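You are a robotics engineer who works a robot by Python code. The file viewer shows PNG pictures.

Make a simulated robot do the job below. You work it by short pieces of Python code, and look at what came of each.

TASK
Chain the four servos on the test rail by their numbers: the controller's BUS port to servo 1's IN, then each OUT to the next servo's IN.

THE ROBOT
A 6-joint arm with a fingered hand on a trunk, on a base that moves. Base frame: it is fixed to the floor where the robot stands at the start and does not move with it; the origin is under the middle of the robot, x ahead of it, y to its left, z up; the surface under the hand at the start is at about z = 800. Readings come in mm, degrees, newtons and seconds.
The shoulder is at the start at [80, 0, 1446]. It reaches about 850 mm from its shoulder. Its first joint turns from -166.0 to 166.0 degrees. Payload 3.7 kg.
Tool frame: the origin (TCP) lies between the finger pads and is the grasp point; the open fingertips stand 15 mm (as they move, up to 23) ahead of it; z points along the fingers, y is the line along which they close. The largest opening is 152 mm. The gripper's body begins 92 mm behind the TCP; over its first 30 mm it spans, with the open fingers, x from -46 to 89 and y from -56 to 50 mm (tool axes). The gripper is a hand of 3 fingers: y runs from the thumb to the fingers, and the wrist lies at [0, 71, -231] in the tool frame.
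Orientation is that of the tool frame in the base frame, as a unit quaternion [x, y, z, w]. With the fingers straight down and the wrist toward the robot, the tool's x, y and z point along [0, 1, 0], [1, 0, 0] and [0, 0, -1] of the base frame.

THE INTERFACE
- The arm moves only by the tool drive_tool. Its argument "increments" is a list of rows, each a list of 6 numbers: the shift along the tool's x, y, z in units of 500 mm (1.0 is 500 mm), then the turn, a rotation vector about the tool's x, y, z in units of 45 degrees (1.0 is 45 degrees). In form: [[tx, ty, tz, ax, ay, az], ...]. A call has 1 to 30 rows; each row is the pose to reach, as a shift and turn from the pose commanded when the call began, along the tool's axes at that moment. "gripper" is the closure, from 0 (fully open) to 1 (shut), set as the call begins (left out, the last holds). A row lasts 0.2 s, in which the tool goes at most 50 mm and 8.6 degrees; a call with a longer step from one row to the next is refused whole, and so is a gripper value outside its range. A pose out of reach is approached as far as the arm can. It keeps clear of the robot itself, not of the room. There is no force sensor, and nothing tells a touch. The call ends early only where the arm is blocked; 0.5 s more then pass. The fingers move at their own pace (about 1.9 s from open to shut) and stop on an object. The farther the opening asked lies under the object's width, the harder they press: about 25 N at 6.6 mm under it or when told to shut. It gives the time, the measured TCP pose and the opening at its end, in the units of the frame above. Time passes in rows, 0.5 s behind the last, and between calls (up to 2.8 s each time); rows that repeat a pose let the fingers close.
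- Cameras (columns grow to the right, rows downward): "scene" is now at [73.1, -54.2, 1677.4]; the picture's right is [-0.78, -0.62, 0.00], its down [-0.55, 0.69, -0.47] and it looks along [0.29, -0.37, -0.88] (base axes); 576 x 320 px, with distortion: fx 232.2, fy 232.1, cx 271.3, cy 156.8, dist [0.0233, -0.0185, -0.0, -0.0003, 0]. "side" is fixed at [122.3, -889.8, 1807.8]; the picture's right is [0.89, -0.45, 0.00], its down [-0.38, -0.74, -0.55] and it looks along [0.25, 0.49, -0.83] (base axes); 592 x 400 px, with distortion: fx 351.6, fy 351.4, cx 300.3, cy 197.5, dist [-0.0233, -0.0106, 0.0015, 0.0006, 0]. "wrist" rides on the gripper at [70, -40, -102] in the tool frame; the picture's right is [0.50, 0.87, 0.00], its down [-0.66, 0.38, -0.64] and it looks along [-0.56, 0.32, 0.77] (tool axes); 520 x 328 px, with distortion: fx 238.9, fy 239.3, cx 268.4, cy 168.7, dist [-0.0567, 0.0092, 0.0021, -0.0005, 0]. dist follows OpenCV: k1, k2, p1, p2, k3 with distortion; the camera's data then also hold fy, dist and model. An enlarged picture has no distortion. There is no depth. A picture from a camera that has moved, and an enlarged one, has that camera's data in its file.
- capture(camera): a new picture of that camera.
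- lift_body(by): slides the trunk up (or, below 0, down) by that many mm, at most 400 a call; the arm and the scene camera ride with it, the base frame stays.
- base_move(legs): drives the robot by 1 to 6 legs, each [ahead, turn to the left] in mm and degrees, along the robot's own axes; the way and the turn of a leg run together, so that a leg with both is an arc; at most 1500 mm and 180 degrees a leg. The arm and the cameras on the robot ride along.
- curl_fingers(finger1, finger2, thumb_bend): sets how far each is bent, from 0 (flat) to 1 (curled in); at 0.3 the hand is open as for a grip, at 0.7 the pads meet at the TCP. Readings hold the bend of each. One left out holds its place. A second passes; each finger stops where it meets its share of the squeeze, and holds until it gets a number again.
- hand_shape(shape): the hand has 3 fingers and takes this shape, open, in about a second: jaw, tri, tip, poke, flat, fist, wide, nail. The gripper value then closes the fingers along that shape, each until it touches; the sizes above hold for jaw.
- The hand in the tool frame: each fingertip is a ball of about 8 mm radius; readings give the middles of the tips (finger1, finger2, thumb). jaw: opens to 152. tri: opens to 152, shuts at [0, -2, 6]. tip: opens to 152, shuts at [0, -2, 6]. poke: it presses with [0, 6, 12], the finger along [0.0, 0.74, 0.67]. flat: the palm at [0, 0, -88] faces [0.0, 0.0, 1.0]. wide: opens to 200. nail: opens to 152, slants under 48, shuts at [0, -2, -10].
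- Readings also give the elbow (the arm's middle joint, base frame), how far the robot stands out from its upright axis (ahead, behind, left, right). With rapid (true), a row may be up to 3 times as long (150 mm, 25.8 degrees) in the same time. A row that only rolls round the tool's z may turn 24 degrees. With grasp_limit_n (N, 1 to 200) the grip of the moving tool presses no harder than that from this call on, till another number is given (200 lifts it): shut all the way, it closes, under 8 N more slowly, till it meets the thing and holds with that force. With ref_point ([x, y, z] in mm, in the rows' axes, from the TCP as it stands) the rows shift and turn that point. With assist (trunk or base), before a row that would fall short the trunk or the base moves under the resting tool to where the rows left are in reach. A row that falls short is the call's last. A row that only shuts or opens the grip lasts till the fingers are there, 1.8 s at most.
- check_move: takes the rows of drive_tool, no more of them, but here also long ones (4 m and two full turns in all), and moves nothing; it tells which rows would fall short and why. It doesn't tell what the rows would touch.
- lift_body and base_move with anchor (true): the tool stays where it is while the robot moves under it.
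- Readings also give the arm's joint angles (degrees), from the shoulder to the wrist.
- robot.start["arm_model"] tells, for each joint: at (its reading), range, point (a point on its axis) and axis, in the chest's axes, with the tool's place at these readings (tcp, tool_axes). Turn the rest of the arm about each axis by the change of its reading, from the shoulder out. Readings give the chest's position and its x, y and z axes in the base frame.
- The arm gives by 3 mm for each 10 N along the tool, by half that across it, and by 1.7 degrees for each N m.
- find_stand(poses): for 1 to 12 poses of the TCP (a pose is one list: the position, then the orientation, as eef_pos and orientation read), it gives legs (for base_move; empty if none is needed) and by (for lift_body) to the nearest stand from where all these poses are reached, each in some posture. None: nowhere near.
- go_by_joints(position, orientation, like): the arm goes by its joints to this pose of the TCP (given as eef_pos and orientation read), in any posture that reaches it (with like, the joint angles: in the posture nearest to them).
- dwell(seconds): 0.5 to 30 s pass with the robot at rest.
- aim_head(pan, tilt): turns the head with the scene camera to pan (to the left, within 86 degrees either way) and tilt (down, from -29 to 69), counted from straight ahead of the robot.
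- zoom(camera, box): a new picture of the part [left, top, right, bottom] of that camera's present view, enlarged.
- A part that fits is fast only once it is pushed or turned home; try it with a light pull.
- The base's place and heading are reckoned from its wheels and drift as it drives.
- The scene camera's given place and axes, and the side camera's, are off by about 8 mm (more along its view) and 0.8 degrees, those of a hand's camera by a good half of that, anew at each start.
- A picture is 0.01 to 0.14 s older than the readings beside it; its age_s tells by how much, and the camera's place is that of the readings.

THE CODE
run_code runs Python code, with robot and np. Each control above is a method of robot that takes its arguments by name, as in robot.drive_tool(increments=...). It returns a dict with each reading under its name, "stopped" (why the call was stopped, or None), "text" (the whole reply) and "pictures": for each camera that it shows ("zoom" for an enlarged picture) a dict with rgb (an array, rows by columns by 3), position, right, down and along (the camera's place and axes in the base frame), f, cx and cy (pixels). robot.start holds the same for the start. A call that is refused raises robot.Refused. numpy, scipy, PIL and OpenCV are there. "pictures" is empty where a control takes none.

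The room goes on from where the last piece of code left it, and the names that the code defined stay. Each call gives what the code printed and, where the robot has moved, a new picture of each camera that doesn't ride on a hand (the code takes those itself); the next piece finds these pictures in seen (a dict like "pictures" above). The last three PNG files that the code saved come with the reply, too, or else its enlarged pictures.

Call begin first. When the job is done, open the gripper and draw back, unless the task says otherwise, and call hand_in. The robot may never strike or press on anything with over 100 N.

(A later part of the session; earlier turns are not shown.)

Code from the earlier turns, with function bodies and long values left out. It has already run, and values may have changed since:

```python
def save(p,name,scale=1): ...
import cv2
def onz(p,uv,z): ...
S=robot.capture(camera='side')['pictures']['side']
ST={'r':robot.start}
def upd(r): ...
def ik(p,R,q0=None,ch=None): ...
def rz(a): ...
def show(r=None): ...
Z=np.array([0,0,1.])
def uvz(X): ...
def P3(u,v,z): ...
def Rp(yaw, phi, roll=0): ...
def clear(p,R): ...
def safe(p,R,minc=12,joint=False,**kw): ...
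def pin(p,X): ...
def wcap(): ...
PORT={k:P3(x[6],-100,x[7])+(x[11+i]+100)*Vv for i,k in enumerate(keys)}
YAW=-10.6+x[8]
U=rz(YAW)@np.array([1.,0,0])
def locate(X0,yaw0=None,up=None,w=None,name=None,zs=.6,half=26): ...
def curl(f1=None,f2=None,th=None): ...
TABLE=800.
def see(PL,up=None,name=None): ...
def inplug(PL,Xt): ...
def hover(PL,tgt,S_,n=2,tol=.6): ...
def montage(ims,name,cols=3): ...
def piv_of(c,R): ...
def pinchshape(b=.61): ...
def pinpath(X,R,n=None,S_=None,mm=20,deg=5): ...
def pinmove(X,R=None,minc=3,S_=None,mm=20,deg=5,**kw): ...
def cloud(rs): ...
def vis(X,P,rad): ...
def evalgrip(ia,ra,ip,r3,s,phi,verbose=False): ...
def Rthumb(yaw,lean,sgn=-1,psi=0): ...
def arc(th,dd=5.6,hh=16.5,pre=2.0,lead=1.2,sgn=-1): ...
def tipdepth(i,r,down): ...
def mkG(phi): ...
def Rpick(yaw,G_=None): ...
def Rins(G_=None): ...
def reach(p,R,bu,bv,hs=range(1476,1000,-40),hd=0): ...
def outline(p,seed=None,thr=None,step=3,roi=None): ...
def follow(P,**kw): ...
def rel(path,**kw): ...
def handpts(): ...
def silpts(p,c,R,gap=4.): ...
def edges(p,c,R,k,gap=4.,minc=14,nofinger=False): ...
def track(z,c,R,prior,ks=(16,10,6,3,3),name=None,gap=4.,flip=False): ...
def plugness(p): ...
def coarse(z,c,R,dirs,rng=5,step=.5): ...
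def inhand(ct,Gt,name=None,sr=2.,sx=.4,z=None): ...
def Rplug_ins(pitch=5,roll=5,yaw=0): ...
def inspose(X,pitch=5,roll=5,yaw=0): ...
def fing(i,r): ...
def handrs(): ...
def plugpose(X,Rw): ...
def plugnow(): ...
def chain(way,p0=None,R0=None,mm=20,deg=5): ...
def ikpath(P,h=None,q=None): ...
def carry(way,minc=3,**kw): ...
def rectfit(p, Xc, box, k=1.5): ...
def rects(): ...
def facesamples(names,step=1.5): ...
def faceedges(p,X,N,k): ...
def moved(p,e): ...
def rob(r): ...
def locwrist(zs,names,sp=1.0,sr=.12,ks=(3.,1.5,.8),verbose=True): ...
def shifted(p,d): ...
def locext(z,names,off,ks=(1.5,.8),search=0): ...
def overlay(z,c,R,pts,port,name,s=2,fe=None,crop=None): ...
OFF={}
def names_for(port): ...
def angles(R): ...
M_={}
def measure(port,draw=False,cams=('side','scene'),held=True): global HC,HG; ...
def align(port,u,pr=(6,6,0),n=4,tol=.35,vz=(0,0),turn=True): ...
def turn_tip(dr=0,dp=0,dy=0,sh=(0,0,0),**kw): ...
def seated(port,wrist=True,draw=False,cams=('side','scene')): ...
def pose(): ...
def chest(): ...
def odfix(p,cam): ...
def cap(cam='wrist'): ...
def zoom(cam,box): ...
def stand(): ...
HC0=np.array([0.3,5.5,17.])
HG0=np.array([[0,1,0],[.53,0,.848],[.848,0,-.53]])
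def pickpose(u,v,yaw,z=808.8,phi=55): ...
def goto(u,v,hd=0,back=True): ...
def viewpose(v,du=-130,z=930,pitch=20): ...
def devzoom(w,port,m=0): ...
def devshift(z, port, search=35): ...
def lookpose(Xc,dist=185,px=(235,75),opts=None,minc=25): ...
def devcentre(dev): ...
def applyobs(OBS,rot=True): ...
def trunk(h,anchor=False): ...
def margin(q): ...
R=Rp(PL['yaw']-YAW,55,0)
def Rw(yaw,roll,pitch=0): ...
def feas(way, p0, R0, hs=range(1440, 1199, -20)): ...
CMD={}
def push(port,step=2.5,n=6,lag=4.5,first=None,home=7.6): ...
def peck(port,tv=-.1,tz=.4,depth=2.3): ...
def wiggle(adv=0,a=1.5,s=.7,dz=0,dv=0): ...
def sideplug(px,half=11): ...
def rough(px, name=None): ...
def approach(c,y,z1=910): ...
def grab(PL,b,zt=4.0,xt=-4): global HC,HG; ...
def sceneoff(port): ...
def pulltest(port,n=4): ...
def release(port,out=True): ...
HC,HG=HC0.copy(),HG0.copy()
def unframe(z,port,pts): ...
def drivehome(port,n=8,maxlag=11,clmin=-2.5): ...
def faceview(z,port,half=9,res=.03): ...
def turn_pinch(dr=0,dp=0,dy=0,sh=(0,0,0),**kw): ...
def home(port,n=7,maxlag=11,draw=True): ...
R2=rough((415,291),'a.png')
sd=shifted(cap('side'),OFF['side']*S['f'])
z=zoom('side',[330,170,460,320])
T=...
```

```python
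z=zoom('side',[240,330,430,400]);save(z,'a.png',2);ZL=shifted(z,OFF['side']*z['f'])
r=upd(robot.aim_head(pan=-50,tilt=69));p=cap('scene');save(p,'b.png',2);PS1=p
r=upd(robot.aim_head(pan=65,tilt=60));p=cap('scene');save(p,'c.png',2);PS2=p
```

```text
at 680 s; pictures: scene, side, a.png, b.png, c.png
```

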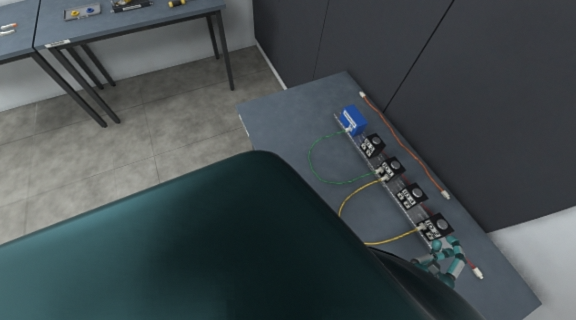

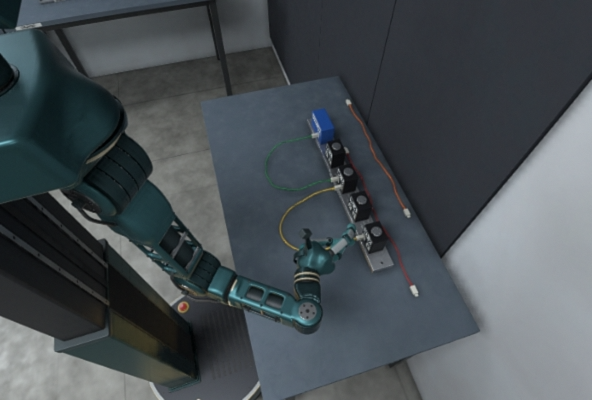

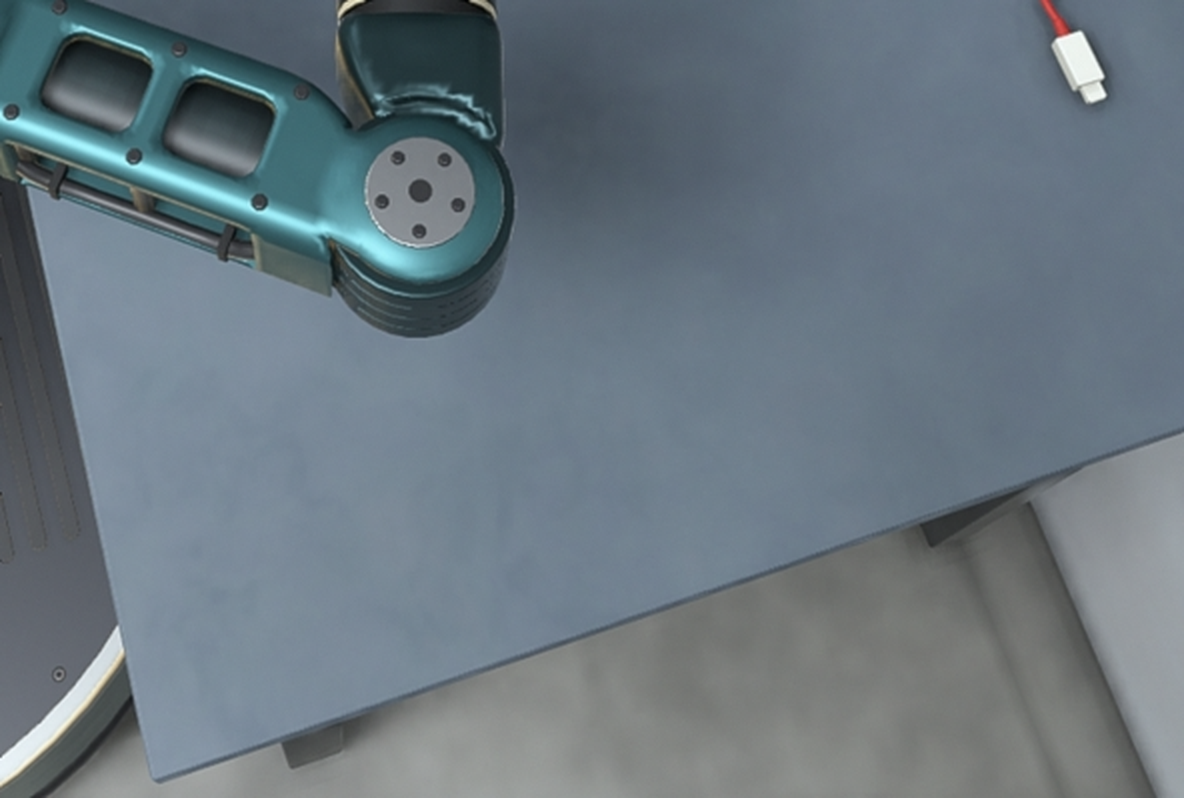

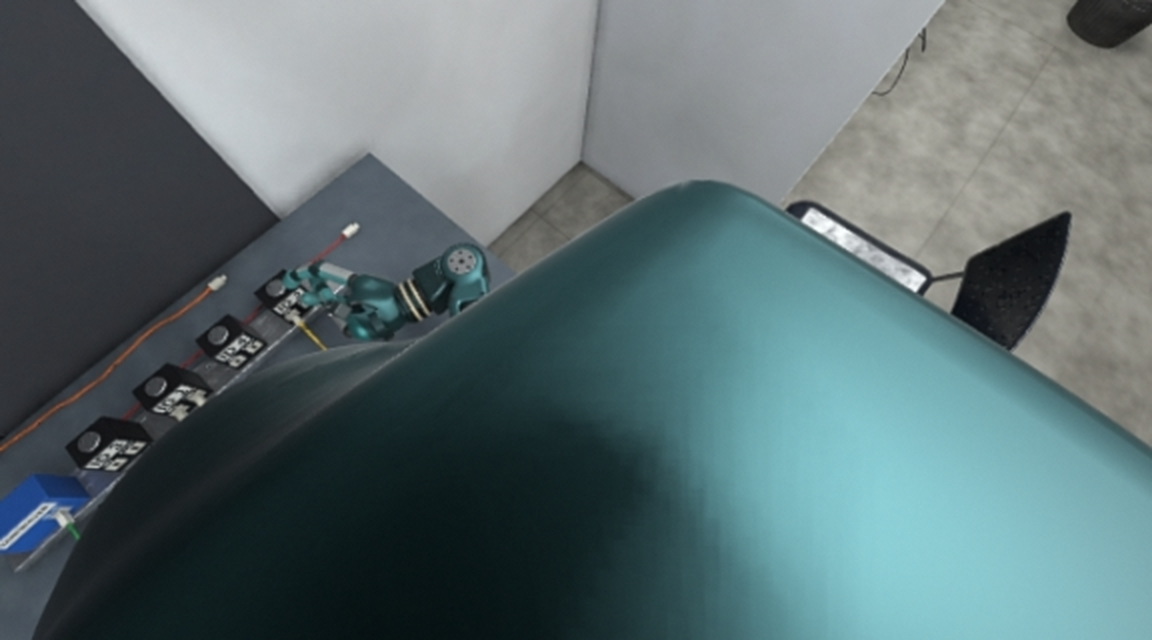

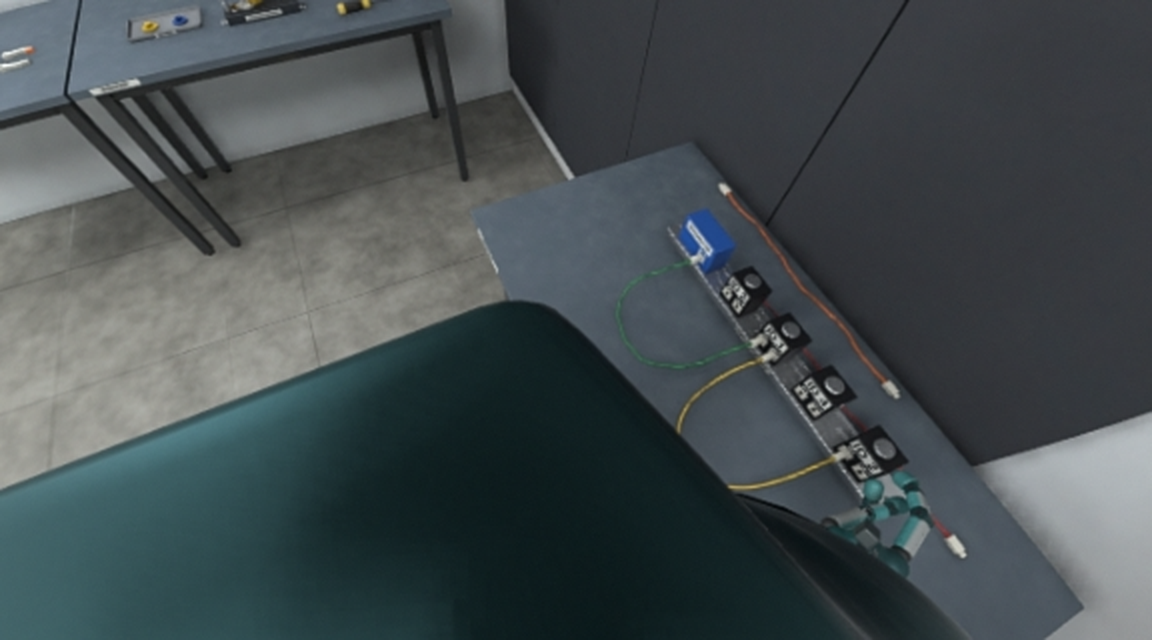

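```python
for nm,px,z_ in [('front foot',(292,768),0),('front foot',(343,752),0),('rear foot',(932,546),0),('corner',(156,778),800),('wall foot',(1030,503),0),('wall foot',(1155,797),0)]: print(nm,uvz(onz(ZL,np.array(px,float)/2,z_)))
print('cam',uvz(S['position']))
def feas2(way,p0,R0,st,hs=range(1476,1099,-25),verbose=True):
    q={h:np.array([0,20,0,70,-20,-70,90.]) for h in hs};out=[]
    for X,R_ in way:
        P=chain([(X,R_)],p0,R0,mm=50,deg=12);ok=[]
        for h in hs:
            ch=(P3(st[0],st[1],h),rz(YAW+st[2]));good=True;qq=q[h]
            for i,(a,B) in enumerate(P):
                q1,e=ik(a,B,qq,ch)
                if e>.3 or margin(q1)<3 or (i and np.abs(q1-qq).max()>35): good=False
                qq=q1
            q[h]=qq
            if good: ok.append(h)
        if verbose: print(np.round(uvz(X)),(min(ok),max(ok),len(ok)) if ok else None,np.round(np.min([clear(*a) for a in P],0),1),np.round(q[ok[len(ok)//2]]) if ok else '')
        out.append(ok);p0,R0=np.array(X),R_
    return out
HC,HG=HC0.copy(),HG0.copy();c0=P3(*R2[0]);y0=R2[1]
wayH=[(c0+Z*30,Rw(y0,0)),(P3(700,-680,930),Rw(-85,0,-10)),(P3(690,-720,1100),Rw(-70,0,-35)),(P3(680,-730,1220),Rw(-60,0,-55)),(P3(660,-730,1340),Rw(-50,0,-70)),(P3(480,-730,1340),Rw(-60,0,-80))]
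for st in[(100,-450,0),(140,-420,0)]:
    print(st);feas2(wayH,c0,Rw(y0,0),st)
```

```text
front foot [ 265.18 -752.91    0.  ]
front foot [ 303.23 -754.02    0.  ]
rear foot [ 769.07 -754.28    0.  ]
corner [ 216.6  -785.53  800.  ]
wall foot [ 853.7  -748.79    0.  ]
wall foot [ 851.17 -949.72   -0.  ]
cam [ 275.37 -854.91 1807.8 ]
(100, -450, 0)
[ 705. -629.  835.] (1176, 1301, 6) [ 36.9 -23.7  27.7] [   0.   44.    0.   57.  -18. -100.   87.]
[ 700. -680.  930.] (1226, 1351, 6) [ 63.8 -14.5  33.8] [   3.   39.    0.   69.  -28. -103.   74.]
[ 690. -720. 1100.] (1226, 1451, 10) [140.5  64.5  57.7] [  5.  27.   0.  96. -47. -93.  50.]
[ 680. -730. 1220.] (1101, 1476, 16) [251.7 169.5  98.8] [  9.  29.   0. 115. -48. -83.  28.]
[ 660. -730. 1340.] (1101, 1476, 16) [338.6 258.7 121. ] [ 17.  33.   0. 126. -35. -74.  12.]
[ 480. -730. 1340.] (1376, 1476, 5) [349.5 312.4 173.9] [ 26. -10.   0. 133. -58. -40.  46.]
(140, -420, 0)
[ 705. -629.  835.] (1201, 1376, 8) [ 36.9 -23.7  27.7] [  4.  35.   0.  64. -18. -97.  84.]
[ 700. -680.  930.] (1251, 1401, 7) [ 63.8 -14.5  33.8] [  7.  30.   0.  74. -28. -98.  73.]
[ 690. -720. 1100.] (1251, 1476, 10) [140.5  64.5  57.7] [ 10.  20.   0. 102. -44. -89.  47.]
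[ 680. -730. 1220.] (1126, 1476, 15) [251.7 169.5  98.8] [ 15.  22.   0. 121. -43. -80.  26.]
[ 660. -730. 1340.] (1101, 1476, 16) [338.6 258.7 121. ] [ 24.  31.   0. 132. -27. -76.   8.]
[ 480. -730. 1340.] (1376, 1476, 5) [349.5 312.4 173.9] [ 39. -13.   0. 136. -42. -32.  34.]
at 680 s; pictures: none, as the robot has not moved
```

```python
z=zoom('side',[352,212,400,276]);z=shifted(z,OFF['side']*z['f']);ZS=z;img=z['rgb'].copy()
BOX=[(np.array([617.9,uvz(PORT[k])[1]-17-30,820]),np.array([672,uvz(PORT[k])[1]-17+30,899])) for k in('3in','1in','4in','2in')]
BOX+=[(np.array([617.9,-27,820]),np.array([675,75,899])),(np.array([606,-548,790]),np.array([682,112,820]))]
def drawbox(img,z,lo,hi):
    C=np.array([[a,b,c] for a in(lo[0],hi[0]) for b in(lo[1],hi[1]) for c in(lo[2],hi[2])]);uv=pin(z,np.array([P3(*c) for c in C]))
    for i in range(8):
        for j in range(i):
            if bin(i^j).count('1')==1: cv2.line(img,tuple(np.int32(uv[i])),tuple(np.int32(uv[j])),(255,0,255),1)
for lo,hi in BOX: drawbox(img,z,lo,hi)
save(dict(rgb=img),'a.png',2)
z=zoom('side',[295,100,365,170]);z=shifted(z,np.array([-0.01008,0.00033])*z['f']);img=z['rgb'].copy()
for lo,hi in BOX: drawbox(img,z,lo,hi)
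save(dict(rgb=img),'b.png',2)
```

```text
at 680 s; pictures: a.png, b.png
```

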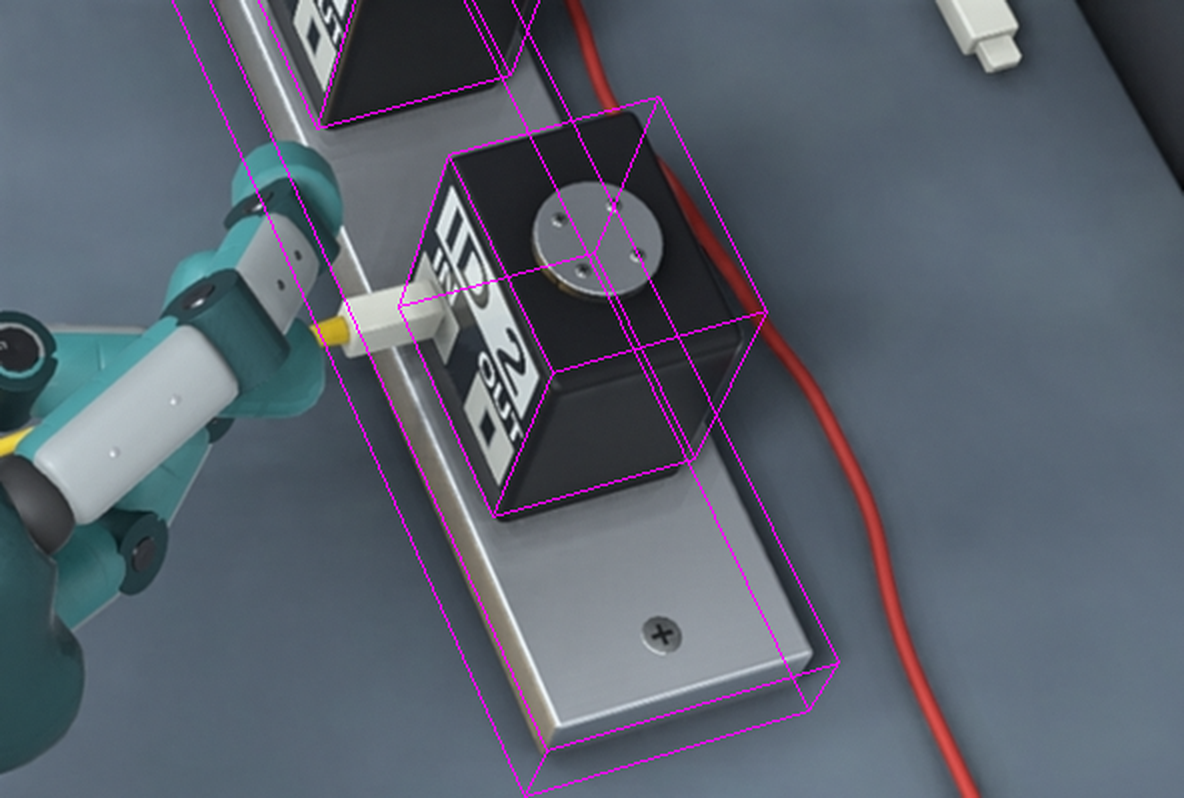

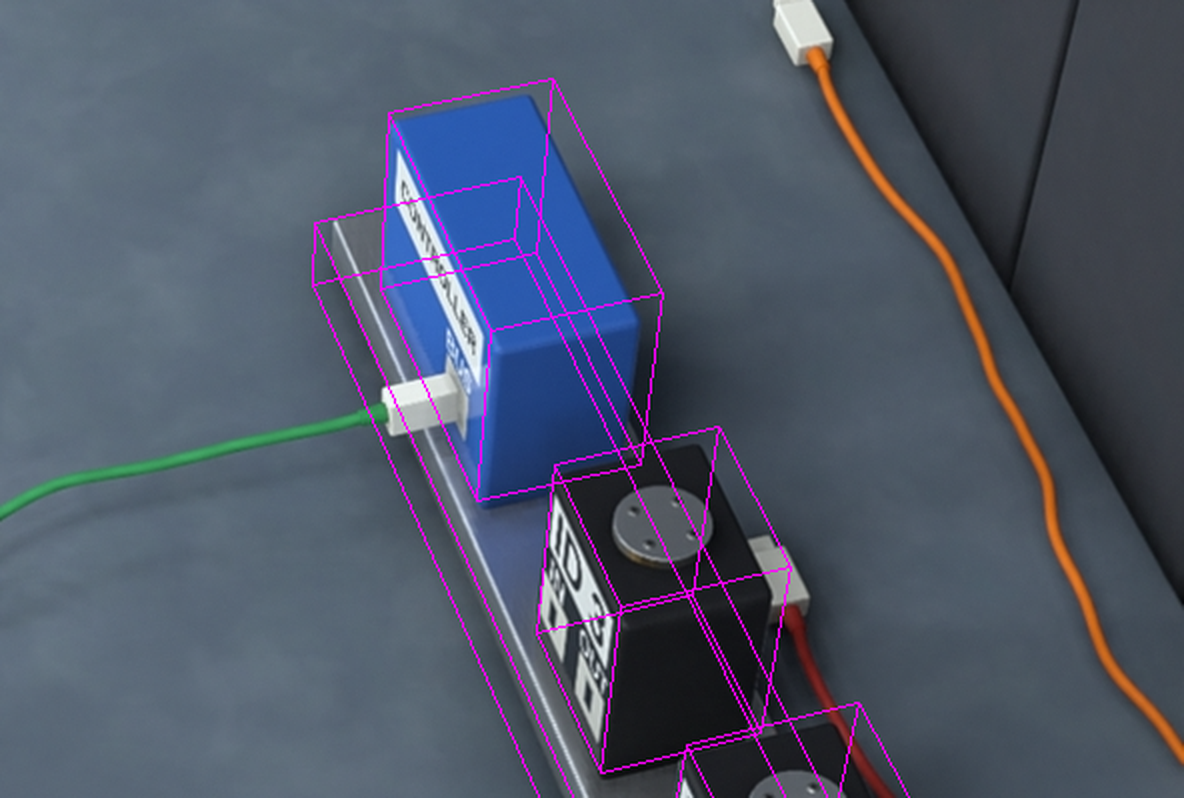

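```python
BOX=[(np.array([617.9,uvz(PORT[k])[1]-17-32,790]),np.array([669,uvz(PORT[k])[1]-17+31,897])) for k in('3in','1in','4in','2in')]
BOX+=[(np.array([617.9,-29,790]),np.array([669,75,896])),(np.array([608,-546,790]),np.array([678,111,820.5]))]
WALL=834
def clear(p,R,which=False):
    X,r=handpts();Y=uvz(p+X@R.T)
    db=np.min([np.linalg.norm(np.maximum(np.maximum(lo-Y,Y-hi),0),axis=1)-r for lo,hi in BOX],0)
    if which: print('box point',X[db.argmin()],Y[db.argmin()],'wall point',X[(WALL-Y[:,0]-r).argmin()])
    return np.array([(Y[:,2]-TABLE-r).min(),db.min(),(WALL-Y[:,0]-r).min()])
r=curl(.6,.6);r=curl(.612,.612)
for dy in(0,-3,-6): print(dy,clear(*pickpose(R2[0][0],R2[0][1]+4,R2[1]+dy),which=True))
print(clear(*pose()),uvz(pose()[0]),ST['r']['stands out'],stand())
r=trunk(1440);p,R=pose();r=safe(p-U*90,R,minc=40);print(uvz(pose()[0]))
r=goto(120,-437,back=False);print(r['stopped']);r=upd(robot.aim_head(pan=0,tilt=58))
```

```text
box point [   0.    0. -115.] [ 706.29 -520.36  872.27] wall point [  72.  -41. -108.]
0 [ 4.69 -2.25 33.54]
box point [   0.    0. -115.] [ 711.74 -520.55  872.27] wall point [  72.  -41. -108.]
-3 [ 4.69  2.23 27.29]
box point [   0.    0. -115.] [ 717.18 -521.04  872.27] wall point [  72.  -41. -108.]
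-6 [ 4.69  7.02 21.26]
[152.93 122.   295.64] [ 514.82 -482.27 1010.7 ] [525.0, 268.0, 304.0, 304.0] (array([  16.3, -476.1, 1398.8]), np.float64(1.64))
Traceback (most recent call last):
  File "code162", line 12, in <module>
    r=trunk(1440);p,R=pose();r=safe(p-U*90,R,minc=40);print(uvz(pose()[0]))
                               ~~~~^^^^^^^^^^^^^^^^^^
  File "code17", line 24, in safe
    if e>.5: raise Exception(f'unreachable {e:.1f} {q}')
             ^^^^^^^^^^^^^^^^^^^^^^^^^^^^^^^^^^^^^^^^^^^
Exception: unreachable 16.7 [  47.4    -9.1     0.    101.54   88.69 -115.      9.53]
at 683 s; pictures: scene, side
```

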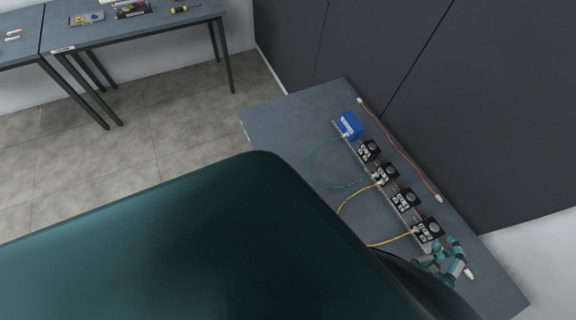

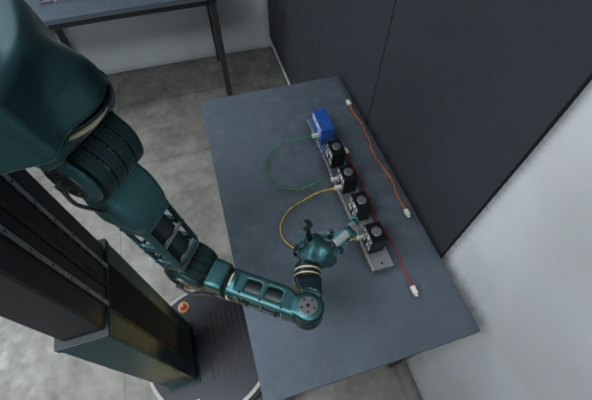

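```python
print(clear(*pose()))
r=goto(120,-437,back=False);print(r['stopped'],clear(*pose()));r=upd(robot.aim_head(pan=0,tilt=58))
z=zoom('side',[150,330,340,400]);save(z,'a.png',2)
```

```text
[194.68 153.65 295.66]
[[0, 19.29306570970911], [110.27855639243741, 0], [0, -20.933065709709126]]
[49.5, -460.2, -10.2] (array([ 116.2, -436.7, 1440.3]), np.float64(0.39))
None [195.9  103.59 196.95]
at 688 s; pictures: scene, side, a.png
```

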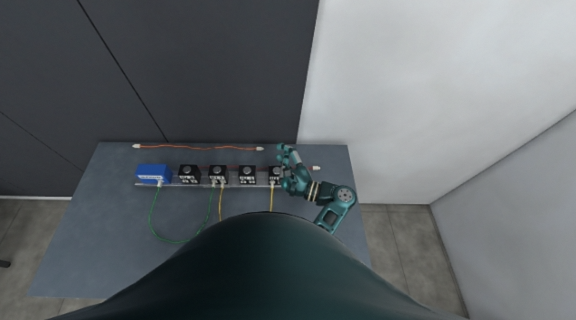

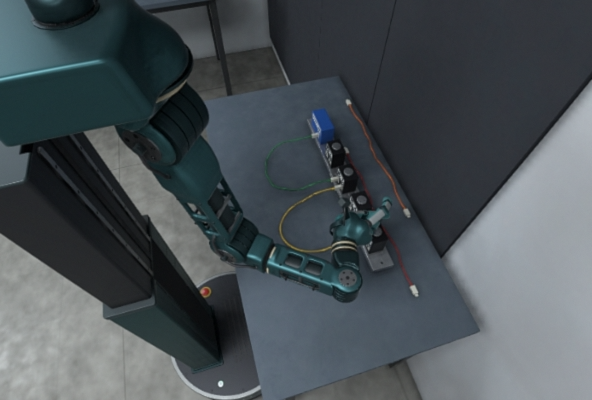

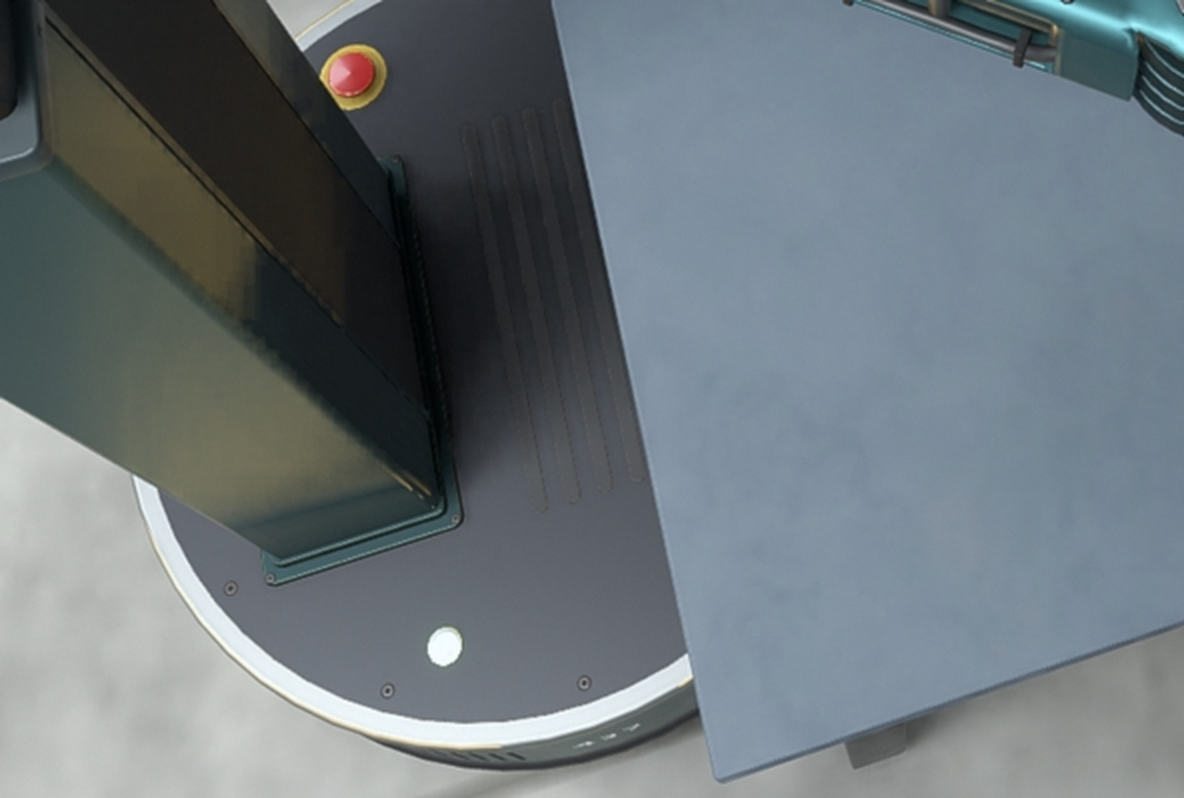

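```python
def reloc(devs=('4in','3in'),search=20):
    OBS=[]
    for dev in devs:
        a=None
        for pt,yw in[(30,0),(30,-15),(36,-30),(40,-45),(30,15),(40,0)]:
            a=lookpose(devcentre(dev),dist=215,opts=[(pt,yw)],minc=30)
            if a is not None and clear(*a)[0]>65: break
            a=None
        if a is None: print(dev,'no pose');continue
        r=safe(*a,minc=25);w=wcap();z=devzoom(w,dev,20);Xc,Xs,sc,n=devshift(z,dev,search);OBS.append((dev,Xc,Xs))
        print(dev,uvz(pose()[0]),uvz(Xc-Xs),round(sc,1),n)
    save(z,'a.png');return OBS
OBS=reloc(('3in','4in','2in'));applyobs(OBS)
```

```text
3in [ 564.55 -190.19  915.1 ] [ 0.95 -1.99 -0.76] 87.8 206
4in [ 563.69 -420.1   913.6 ] [-0.35 -1.12 -1.33] 84.5 206
2in [ 545.02 -511.85  916.4 ] [ 0.8  -0.54 -2.49] 84.2 197
turn -0.07 resid [[0.3, -0.8, -0.8], [-0.8, 0.1, -1.3], [0.5, 0.7, -2.5]] stand (array([ 116.8, -437.8, 1440.3]), np.float64(0.35))
at 694 s; pictures: scene, side, a.png
```

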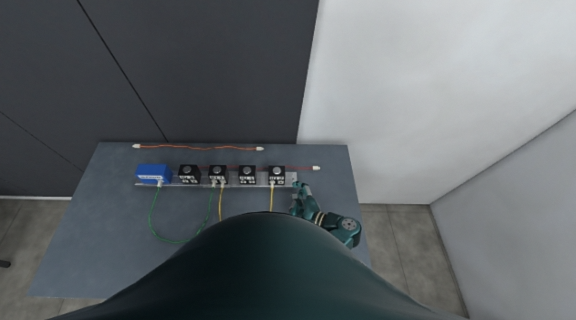

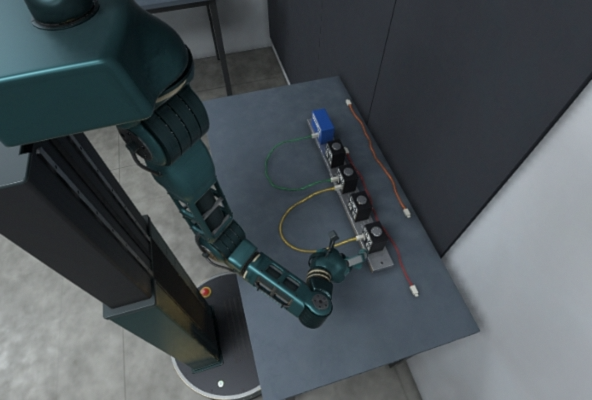

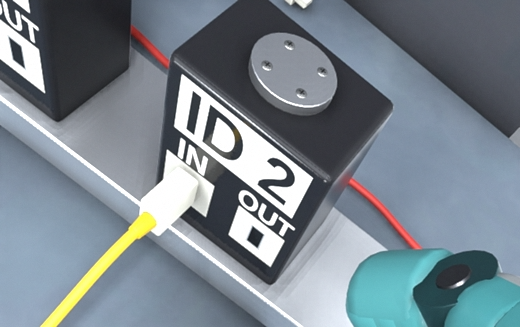

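```python
r=rel([P3(0,0,50),P3(0,0,90)],mm=30);print(clear(*pose()))
r=upd(robot.hand_shape(shape='jaw'));r=upd(robot.drive_tool(increments=[[0]*6]*12,gripper=1.0,grasp_limit_n=12));print(r['fingertips'],r['opening'])
TH=np.array(r['fingertips'][2],float)
def presspose(u,v,z,yaw=0,phi=28):
    R=Rp(yaw,phi,0);return P3(u,v,z)-R@TH,R
for nm,a in [('r2',(705,-629,816)),('r2b',(715,-690,816)),('r2up',(705,-629,870)),('o2',(806,-382,816)),('o2up',(790,-382,900)),('o2b',(785,-540,816)),('o2c',(722,-690,816))]:
    for yw in(0,-20):
        T_=presspose(*a,yaw=yw);o=reach(*T_,116.8,-437.8,hs=range(1476,1000,-25));print(nm,yw,(o[-1][0],o[0][0]) if o else None,clear(*T_))
```

```text
[168.65 109.79 259.86]
[[5.9, 4.1, 5.7], [-6.5, 3.8, 7.4], [-0.5, -6.7, 7.3]] 0.1
r2 0 (1301, 1376) [  9.8   44.14 111.51]
r2 -20 (1301, 1376) [ 9.8  19.73 99.48]
r2b 0 (1251, 1326) [  9.8   86.19 101.51]
r2b -20 (1276, 1326) [ 9.8  71.82 89.48]
r2up 0 (1351, 1426) [ 63.8   66.3  111.51]
r2up -20 (1376, 1451) [63.8  49.87 99.48]
o2 0 (1226, 1251) [ 9.8  30.92 10.51]
o2 -20 (1201, 1226) [ 9.8  43.75 -1.52]
o2up 0 (1326, 1376) [93.8  59.47 26.51]
o2up -20 (1326, 1351) [93.8  62.48 14.48]
o2b 0 (1251, 1276) [ 9.8   9.93 31.51]
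o2b -20 (1251, 1276) [ 9.8  30.54 19.48]
o2c 0 (1251, 1301) [ 9.8  86.19 94.51]
o2c -20 (1276, 1326) [ 9.8  71.82 82.48]
at 704 s; pictures: scene, side
```

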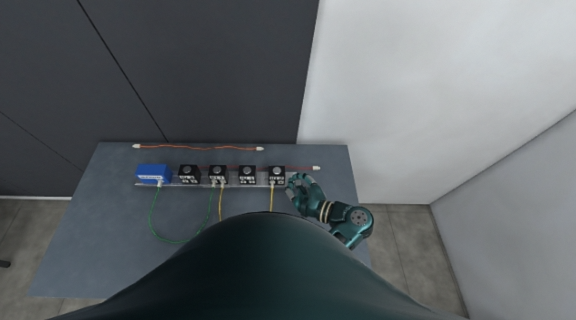

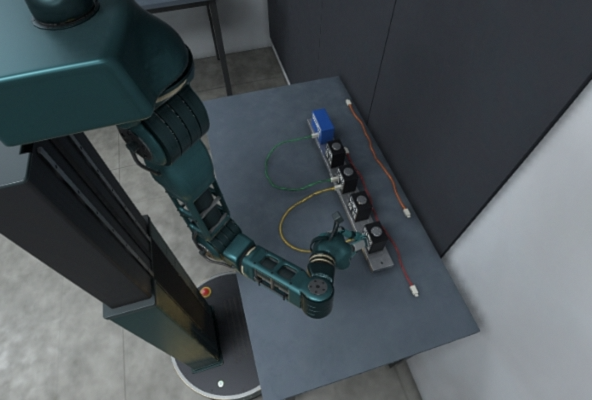

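```python
def gohigh(p,R,h,minc=30):
    # go by joints to the pose (p,R) that is meant for trunk height h, keeping the present trunk height, then lower the trunk
    dz=chest()[0][2]-h;r=safe(p+Z*dz,R,minc=minc,joint=True)
    assert min(clear(p,R).min(),clear(p+Z*dz/2,R).min())>12
    return trunk(h)
for nm,a in [('r2',(705,-629,816)),('r2b',(715,-690,816)),('r2up',(705,-629,870)),('o2',(806,-382,816)),('o2up',(790,-382,870)),('o2b',(785,-540,816)),('o2c',(722,-690,816))]:
    T_=presspose(*a,yaw=0,phi=35);o=reach(*T_,116.8,-437.8,hs=range(1476,1000,-25));print(nm,(o[-1][0],o[0][0]) if o else None,clear(*T_))
r=gohigh(*presspose(712,-629,865,0,35),1335);show()
w=wcap();save(w,'b.png',2)
PL=locate(P3(*R2[0]),YAW+R2[1],False);PL=see(PL,name='a.png');print(uvz(PL['c']),PL['yaw']-YAW,PL['cost'])
```

```text
r2 (1301, 1401) [  9.64  44.35 113.09]
r2b (1251, 1351) [  9.64  78.25 103.09]
r2up (1351, 1476) [ 63.64  59.76 113.09]
o2 (1226, 1301) [ 9.64 20.93 12.09]
o2up (1301, 1401) [63.64 32.89 28.09]
o2b (1251, 1326) [ 9.64 -0.23 33.09]
o2c (1251, 1351) [ 9.64 78.25 96.09]
t 709.6 pos [602.0, -761.1, 874.8] q [0.734, 0.61, 0.191, 0.231] open 0.1 J [24.1, 34.2, 0.0, 70.2, -2.2, -109.0, -24.3] chest [50.9, -460.8, 1336.8]
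plug [ 707.72 -628.81  804.83] yaw(table) -90.0 flat cost [(np.float64(0.014), False)] 151
[ 707.64 -628.76  804.95] -89.90263227247523 0.048827628182781614
at 710 s; pictures: scene, side, b.png, a.png
```

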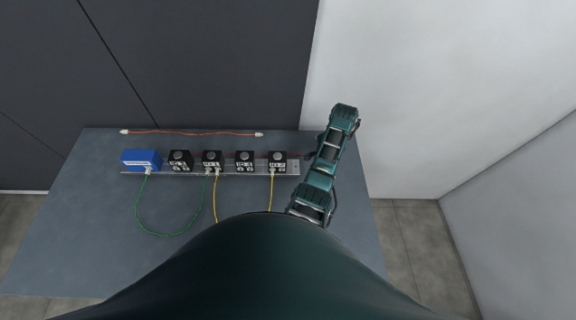

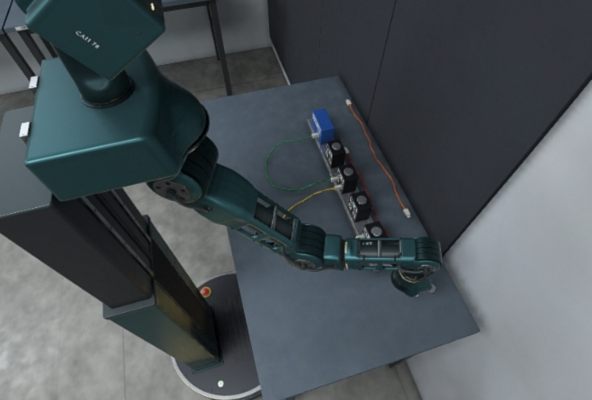

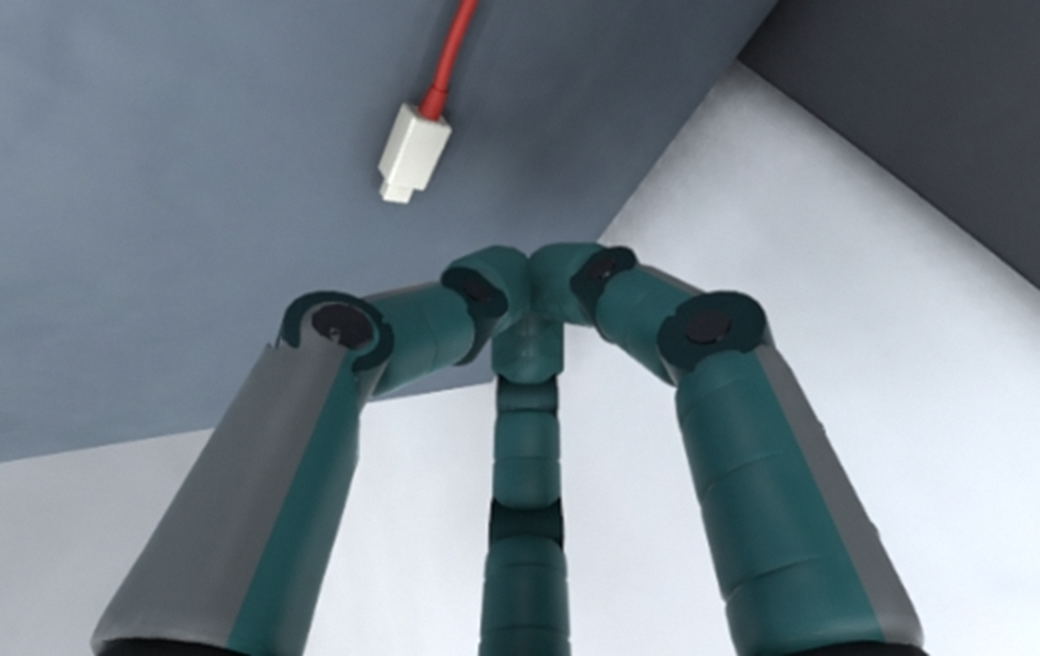

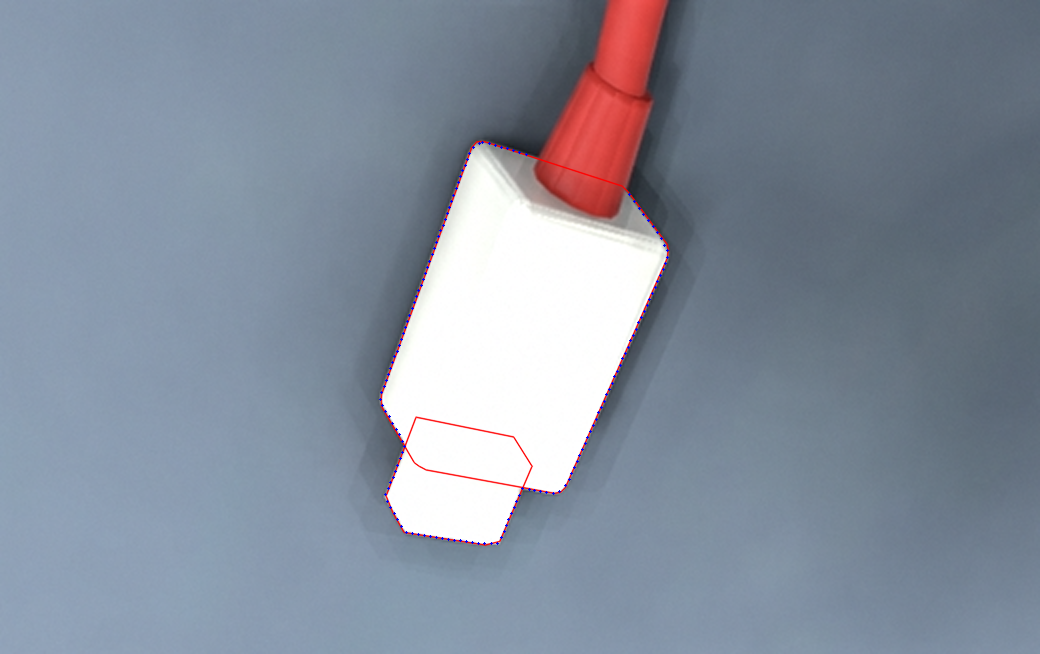

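```python
R=Rp(0,35,0);r=pinmove(PL['c']+rz(PL['yaw'])@[1,0,24],R,S_=TH)
PL,b=hover(PL,[1,0,18],TH,2);PL=see(PL,name='a.png');b=inplug(PL,TH);print(b,ST['r']['fingertips'])
rel([rz(PL['yaw'])@(np.array([1,0,11.0])-b)],mm=2);PL=see(PL);print('pressed',inplug(PL,TH),PL['cost'],ST['r']['fingertips'])
d=P3(2,-15,0);rel([d],mm=4);q=dict(PL);q['c']=PL['c']+d*.7;PL2=see(q,name='b.png');print('moved',uvz(PL2['c']-PL['c']),PL2['yaw']-YAW,inplug(PL2,TH),PL2['cost'],ST['r']['fingertips'])
```

```text
hover [ 0.3   0.42 18.19] 0.03
[ 0.3   0.43 18.18] [[5.9, 4.1, 5.7], [-6.5, 3.8, 7.4], [-0.5, -6.7, 7.3]]
pressed [ 1.39  0.29 13.23] 0.015579871470043865 [[5.9, 4.1, 5.7], [-6.5, 3.8, 7.4], [-0.5, -6.7, 7.3]]
moved [-1.2  -0.59  0.53] -90.23006482135439 [14.94  4.17 12.24] 0.015852984614194914 [[5.9, 4.1, 5.7], [-6.5, 3.8, 7.4], [-0.5, -6.7, 7.3]]
at 714 s; pictures: scene, side, a.png, b.png
```

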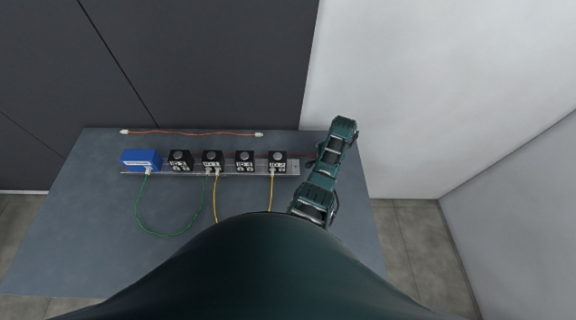

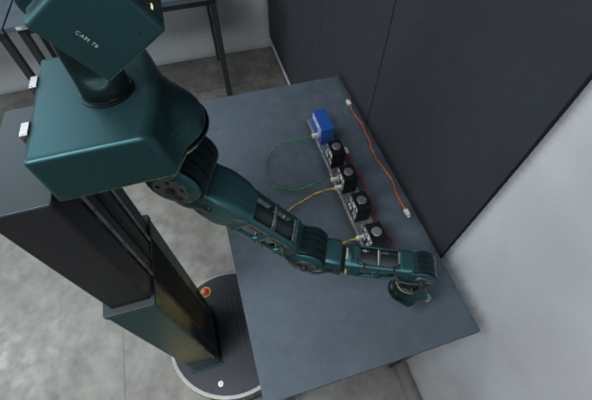

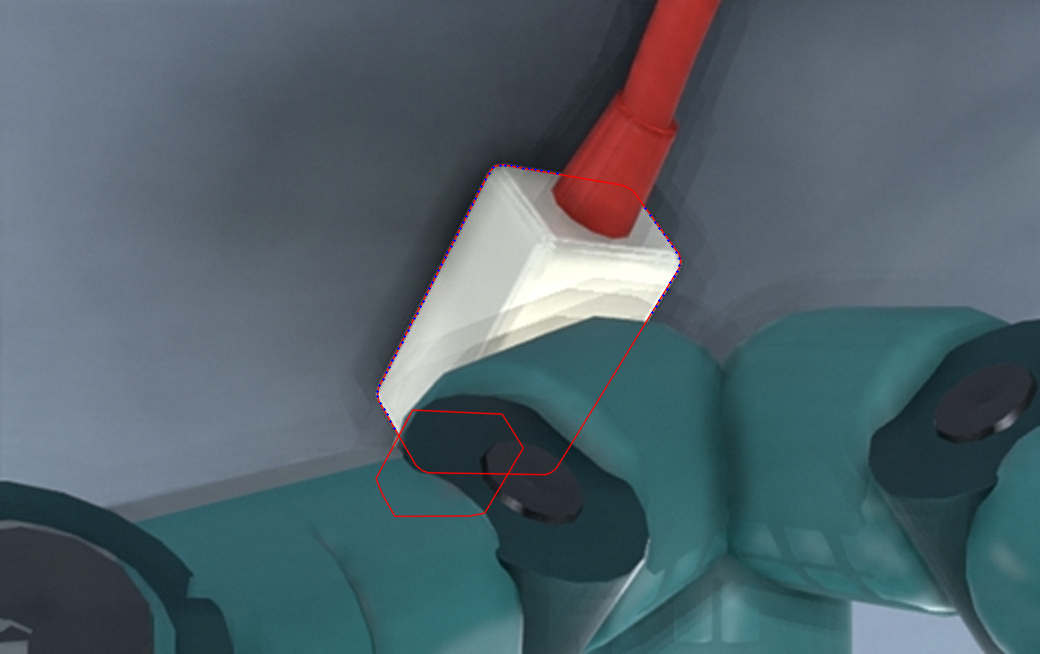

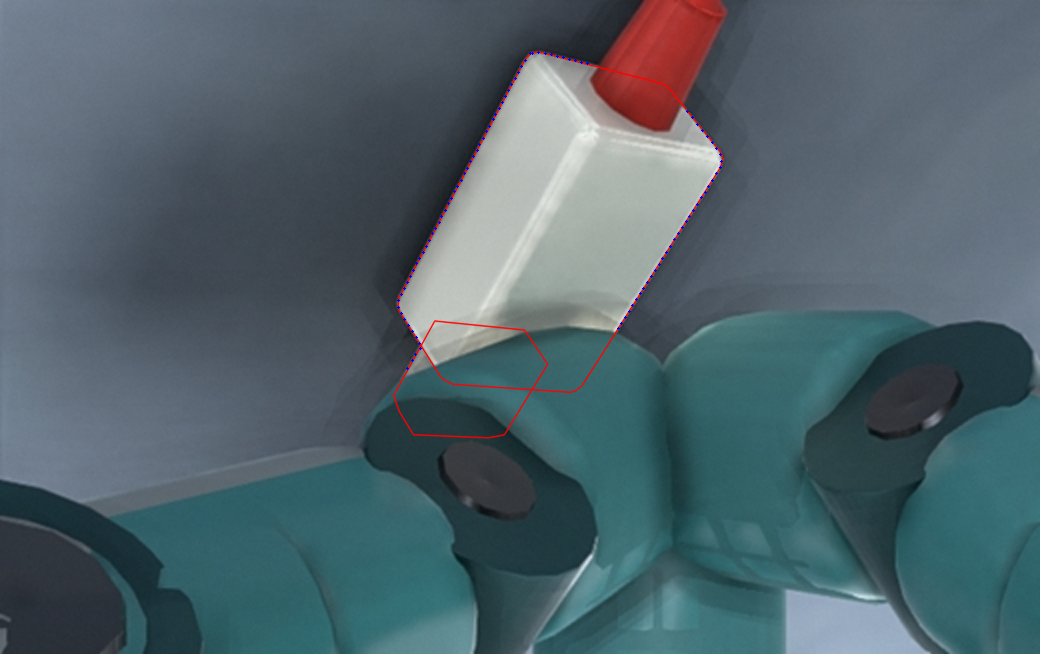

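```python
r=rel([Z*10,Z*30],mm=10);r=trunk(1460);print(clear(*pose()))
r=upd(robot.drive_tool(increments=[[0]*6]*3,gripper=.8,grasp_limit_n=200))
def pinchshape():
    upd(robot.hand_shape(shape='flat'));upd(robot.dwell(seconds=3));curl(f1=.6);curl(f2=.6);upd(robot.dwell(seconds=1));r=curl(.612,.612);print(r['fingertips'],r['bend'])
p,R=pose();r=safe(p-U*60+Z*10,R,minc=40);print(clear(*pose()))
pinchshape()
c=uvz(PL2['c']);print(c)
for z_ in(809,843,870):
    T_=pickpose(c[0],c[1],-94,z=z_);o=reach(*T_,116.8,-437.8,hs=range(1476,1000,-25));print(z_,(o[-1][0],o[0][0]) if o else None,clear(*T_))
```

```text
[161.72 145.75 106.66]
[162.18 153.49 158.55]
[[21.7, 13.8, 5.5], [-21.9, 13.2, 6.2], [0.0, 35.1, -11.0]] [0.61, 0.61, 0.77]
[ 707.34 -629.45  804.67]
809 (1151, 1276) [ 4.97  7.45 24.32]
843 (1201, 1326) [38.97  8.22 24.32]
870 (1226, 1351) [65.97 18.05 24.32]
at 729 s; pictures: scene, side
```

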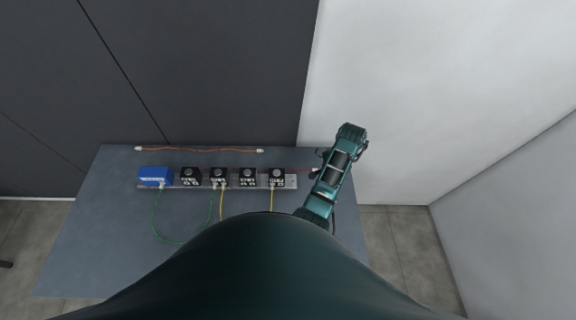

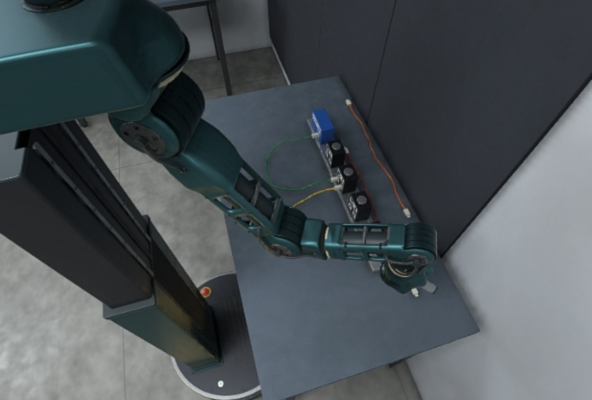

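```python
r=gohigh(*pickpose(c[0]+3,c[1]-10,-94,z=870),1255);show();print(clear(*pose()))
r=safe(*pickpose(c[0]+3,c[1]-8,-94,z=843),minc=10)
PL=locate(P3(*c),YAW-90,False);PL=see(PL,name='a.png');print(uvz(PL['c']),PL['yaw']-YAW,PL['cost'])
save(zoom('side',[350,215,470,315]),'b.png',2)
```

```text
Traceback (most recent call last):
  File "code169", line 1, in <module>
    r=gohigh(*pickpose(c[0]+3,c[1]-10,-94,z=870),1255);show();print(clear(*pose()))
  File "code166", line 3, in gohigh
    dz=chest()[0][2]-h;r=safe(p+Z*dz,R,minc=minc,joint=True)
                         ~~~~^^^^^^^^^^^^^^^^^^^^^^^^^^^^^^^
  File "code17", line 27, in safe
    if c.min()<minc: raise Exception(f'clearance {c} joint={not ok}')
                     ^^^^^^^^^^^^^^^^^^^^^^^^^^^^^^^^^^^^^^^^^^^^^^^^
Exception: clearance [183.93 148.98  21.32] joint=True
at 729 s; pictures: none, as the robot has not moved
```

```python
r=gohigh(*pickpose(c[0]+3,c[1]-10,-94,z=870),1255,minc=18);show();print(clear(*pose()))
r=safe(*pickpose(c[0]+3,c[1]-8,-94,z=843),minc=10)
PL=locate(P3(*c),YAW-90,False);PL=see(PL,name='a.png');print(uvz(PL['c']),PL['yaw']-YAW,PL['cost'])
save(zoom('side',[350,215,470,315]),'b.png',2)
```

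```text
t 736.0 pos [600.4, -755.0, 869.0] q [0.879, -0.111, -0.058, 0.459] open 20.8 J [4.9, 44.0, 0.0, 58.7, -15.4, -102.2, 86.1] chest [51.7, -460.4, 1255.6]
[67.49 24.75 21.86]
plug [ 708.3  -631.3   803.84] yaw(table) -91.4 flat cost [(np.float64(0.945), False)] 108
[ 709.66 -628.82  804.89] -90.78844264218968 0.36439443273392086
at 737 s; pictures: scene, side, a.png, b.png
```

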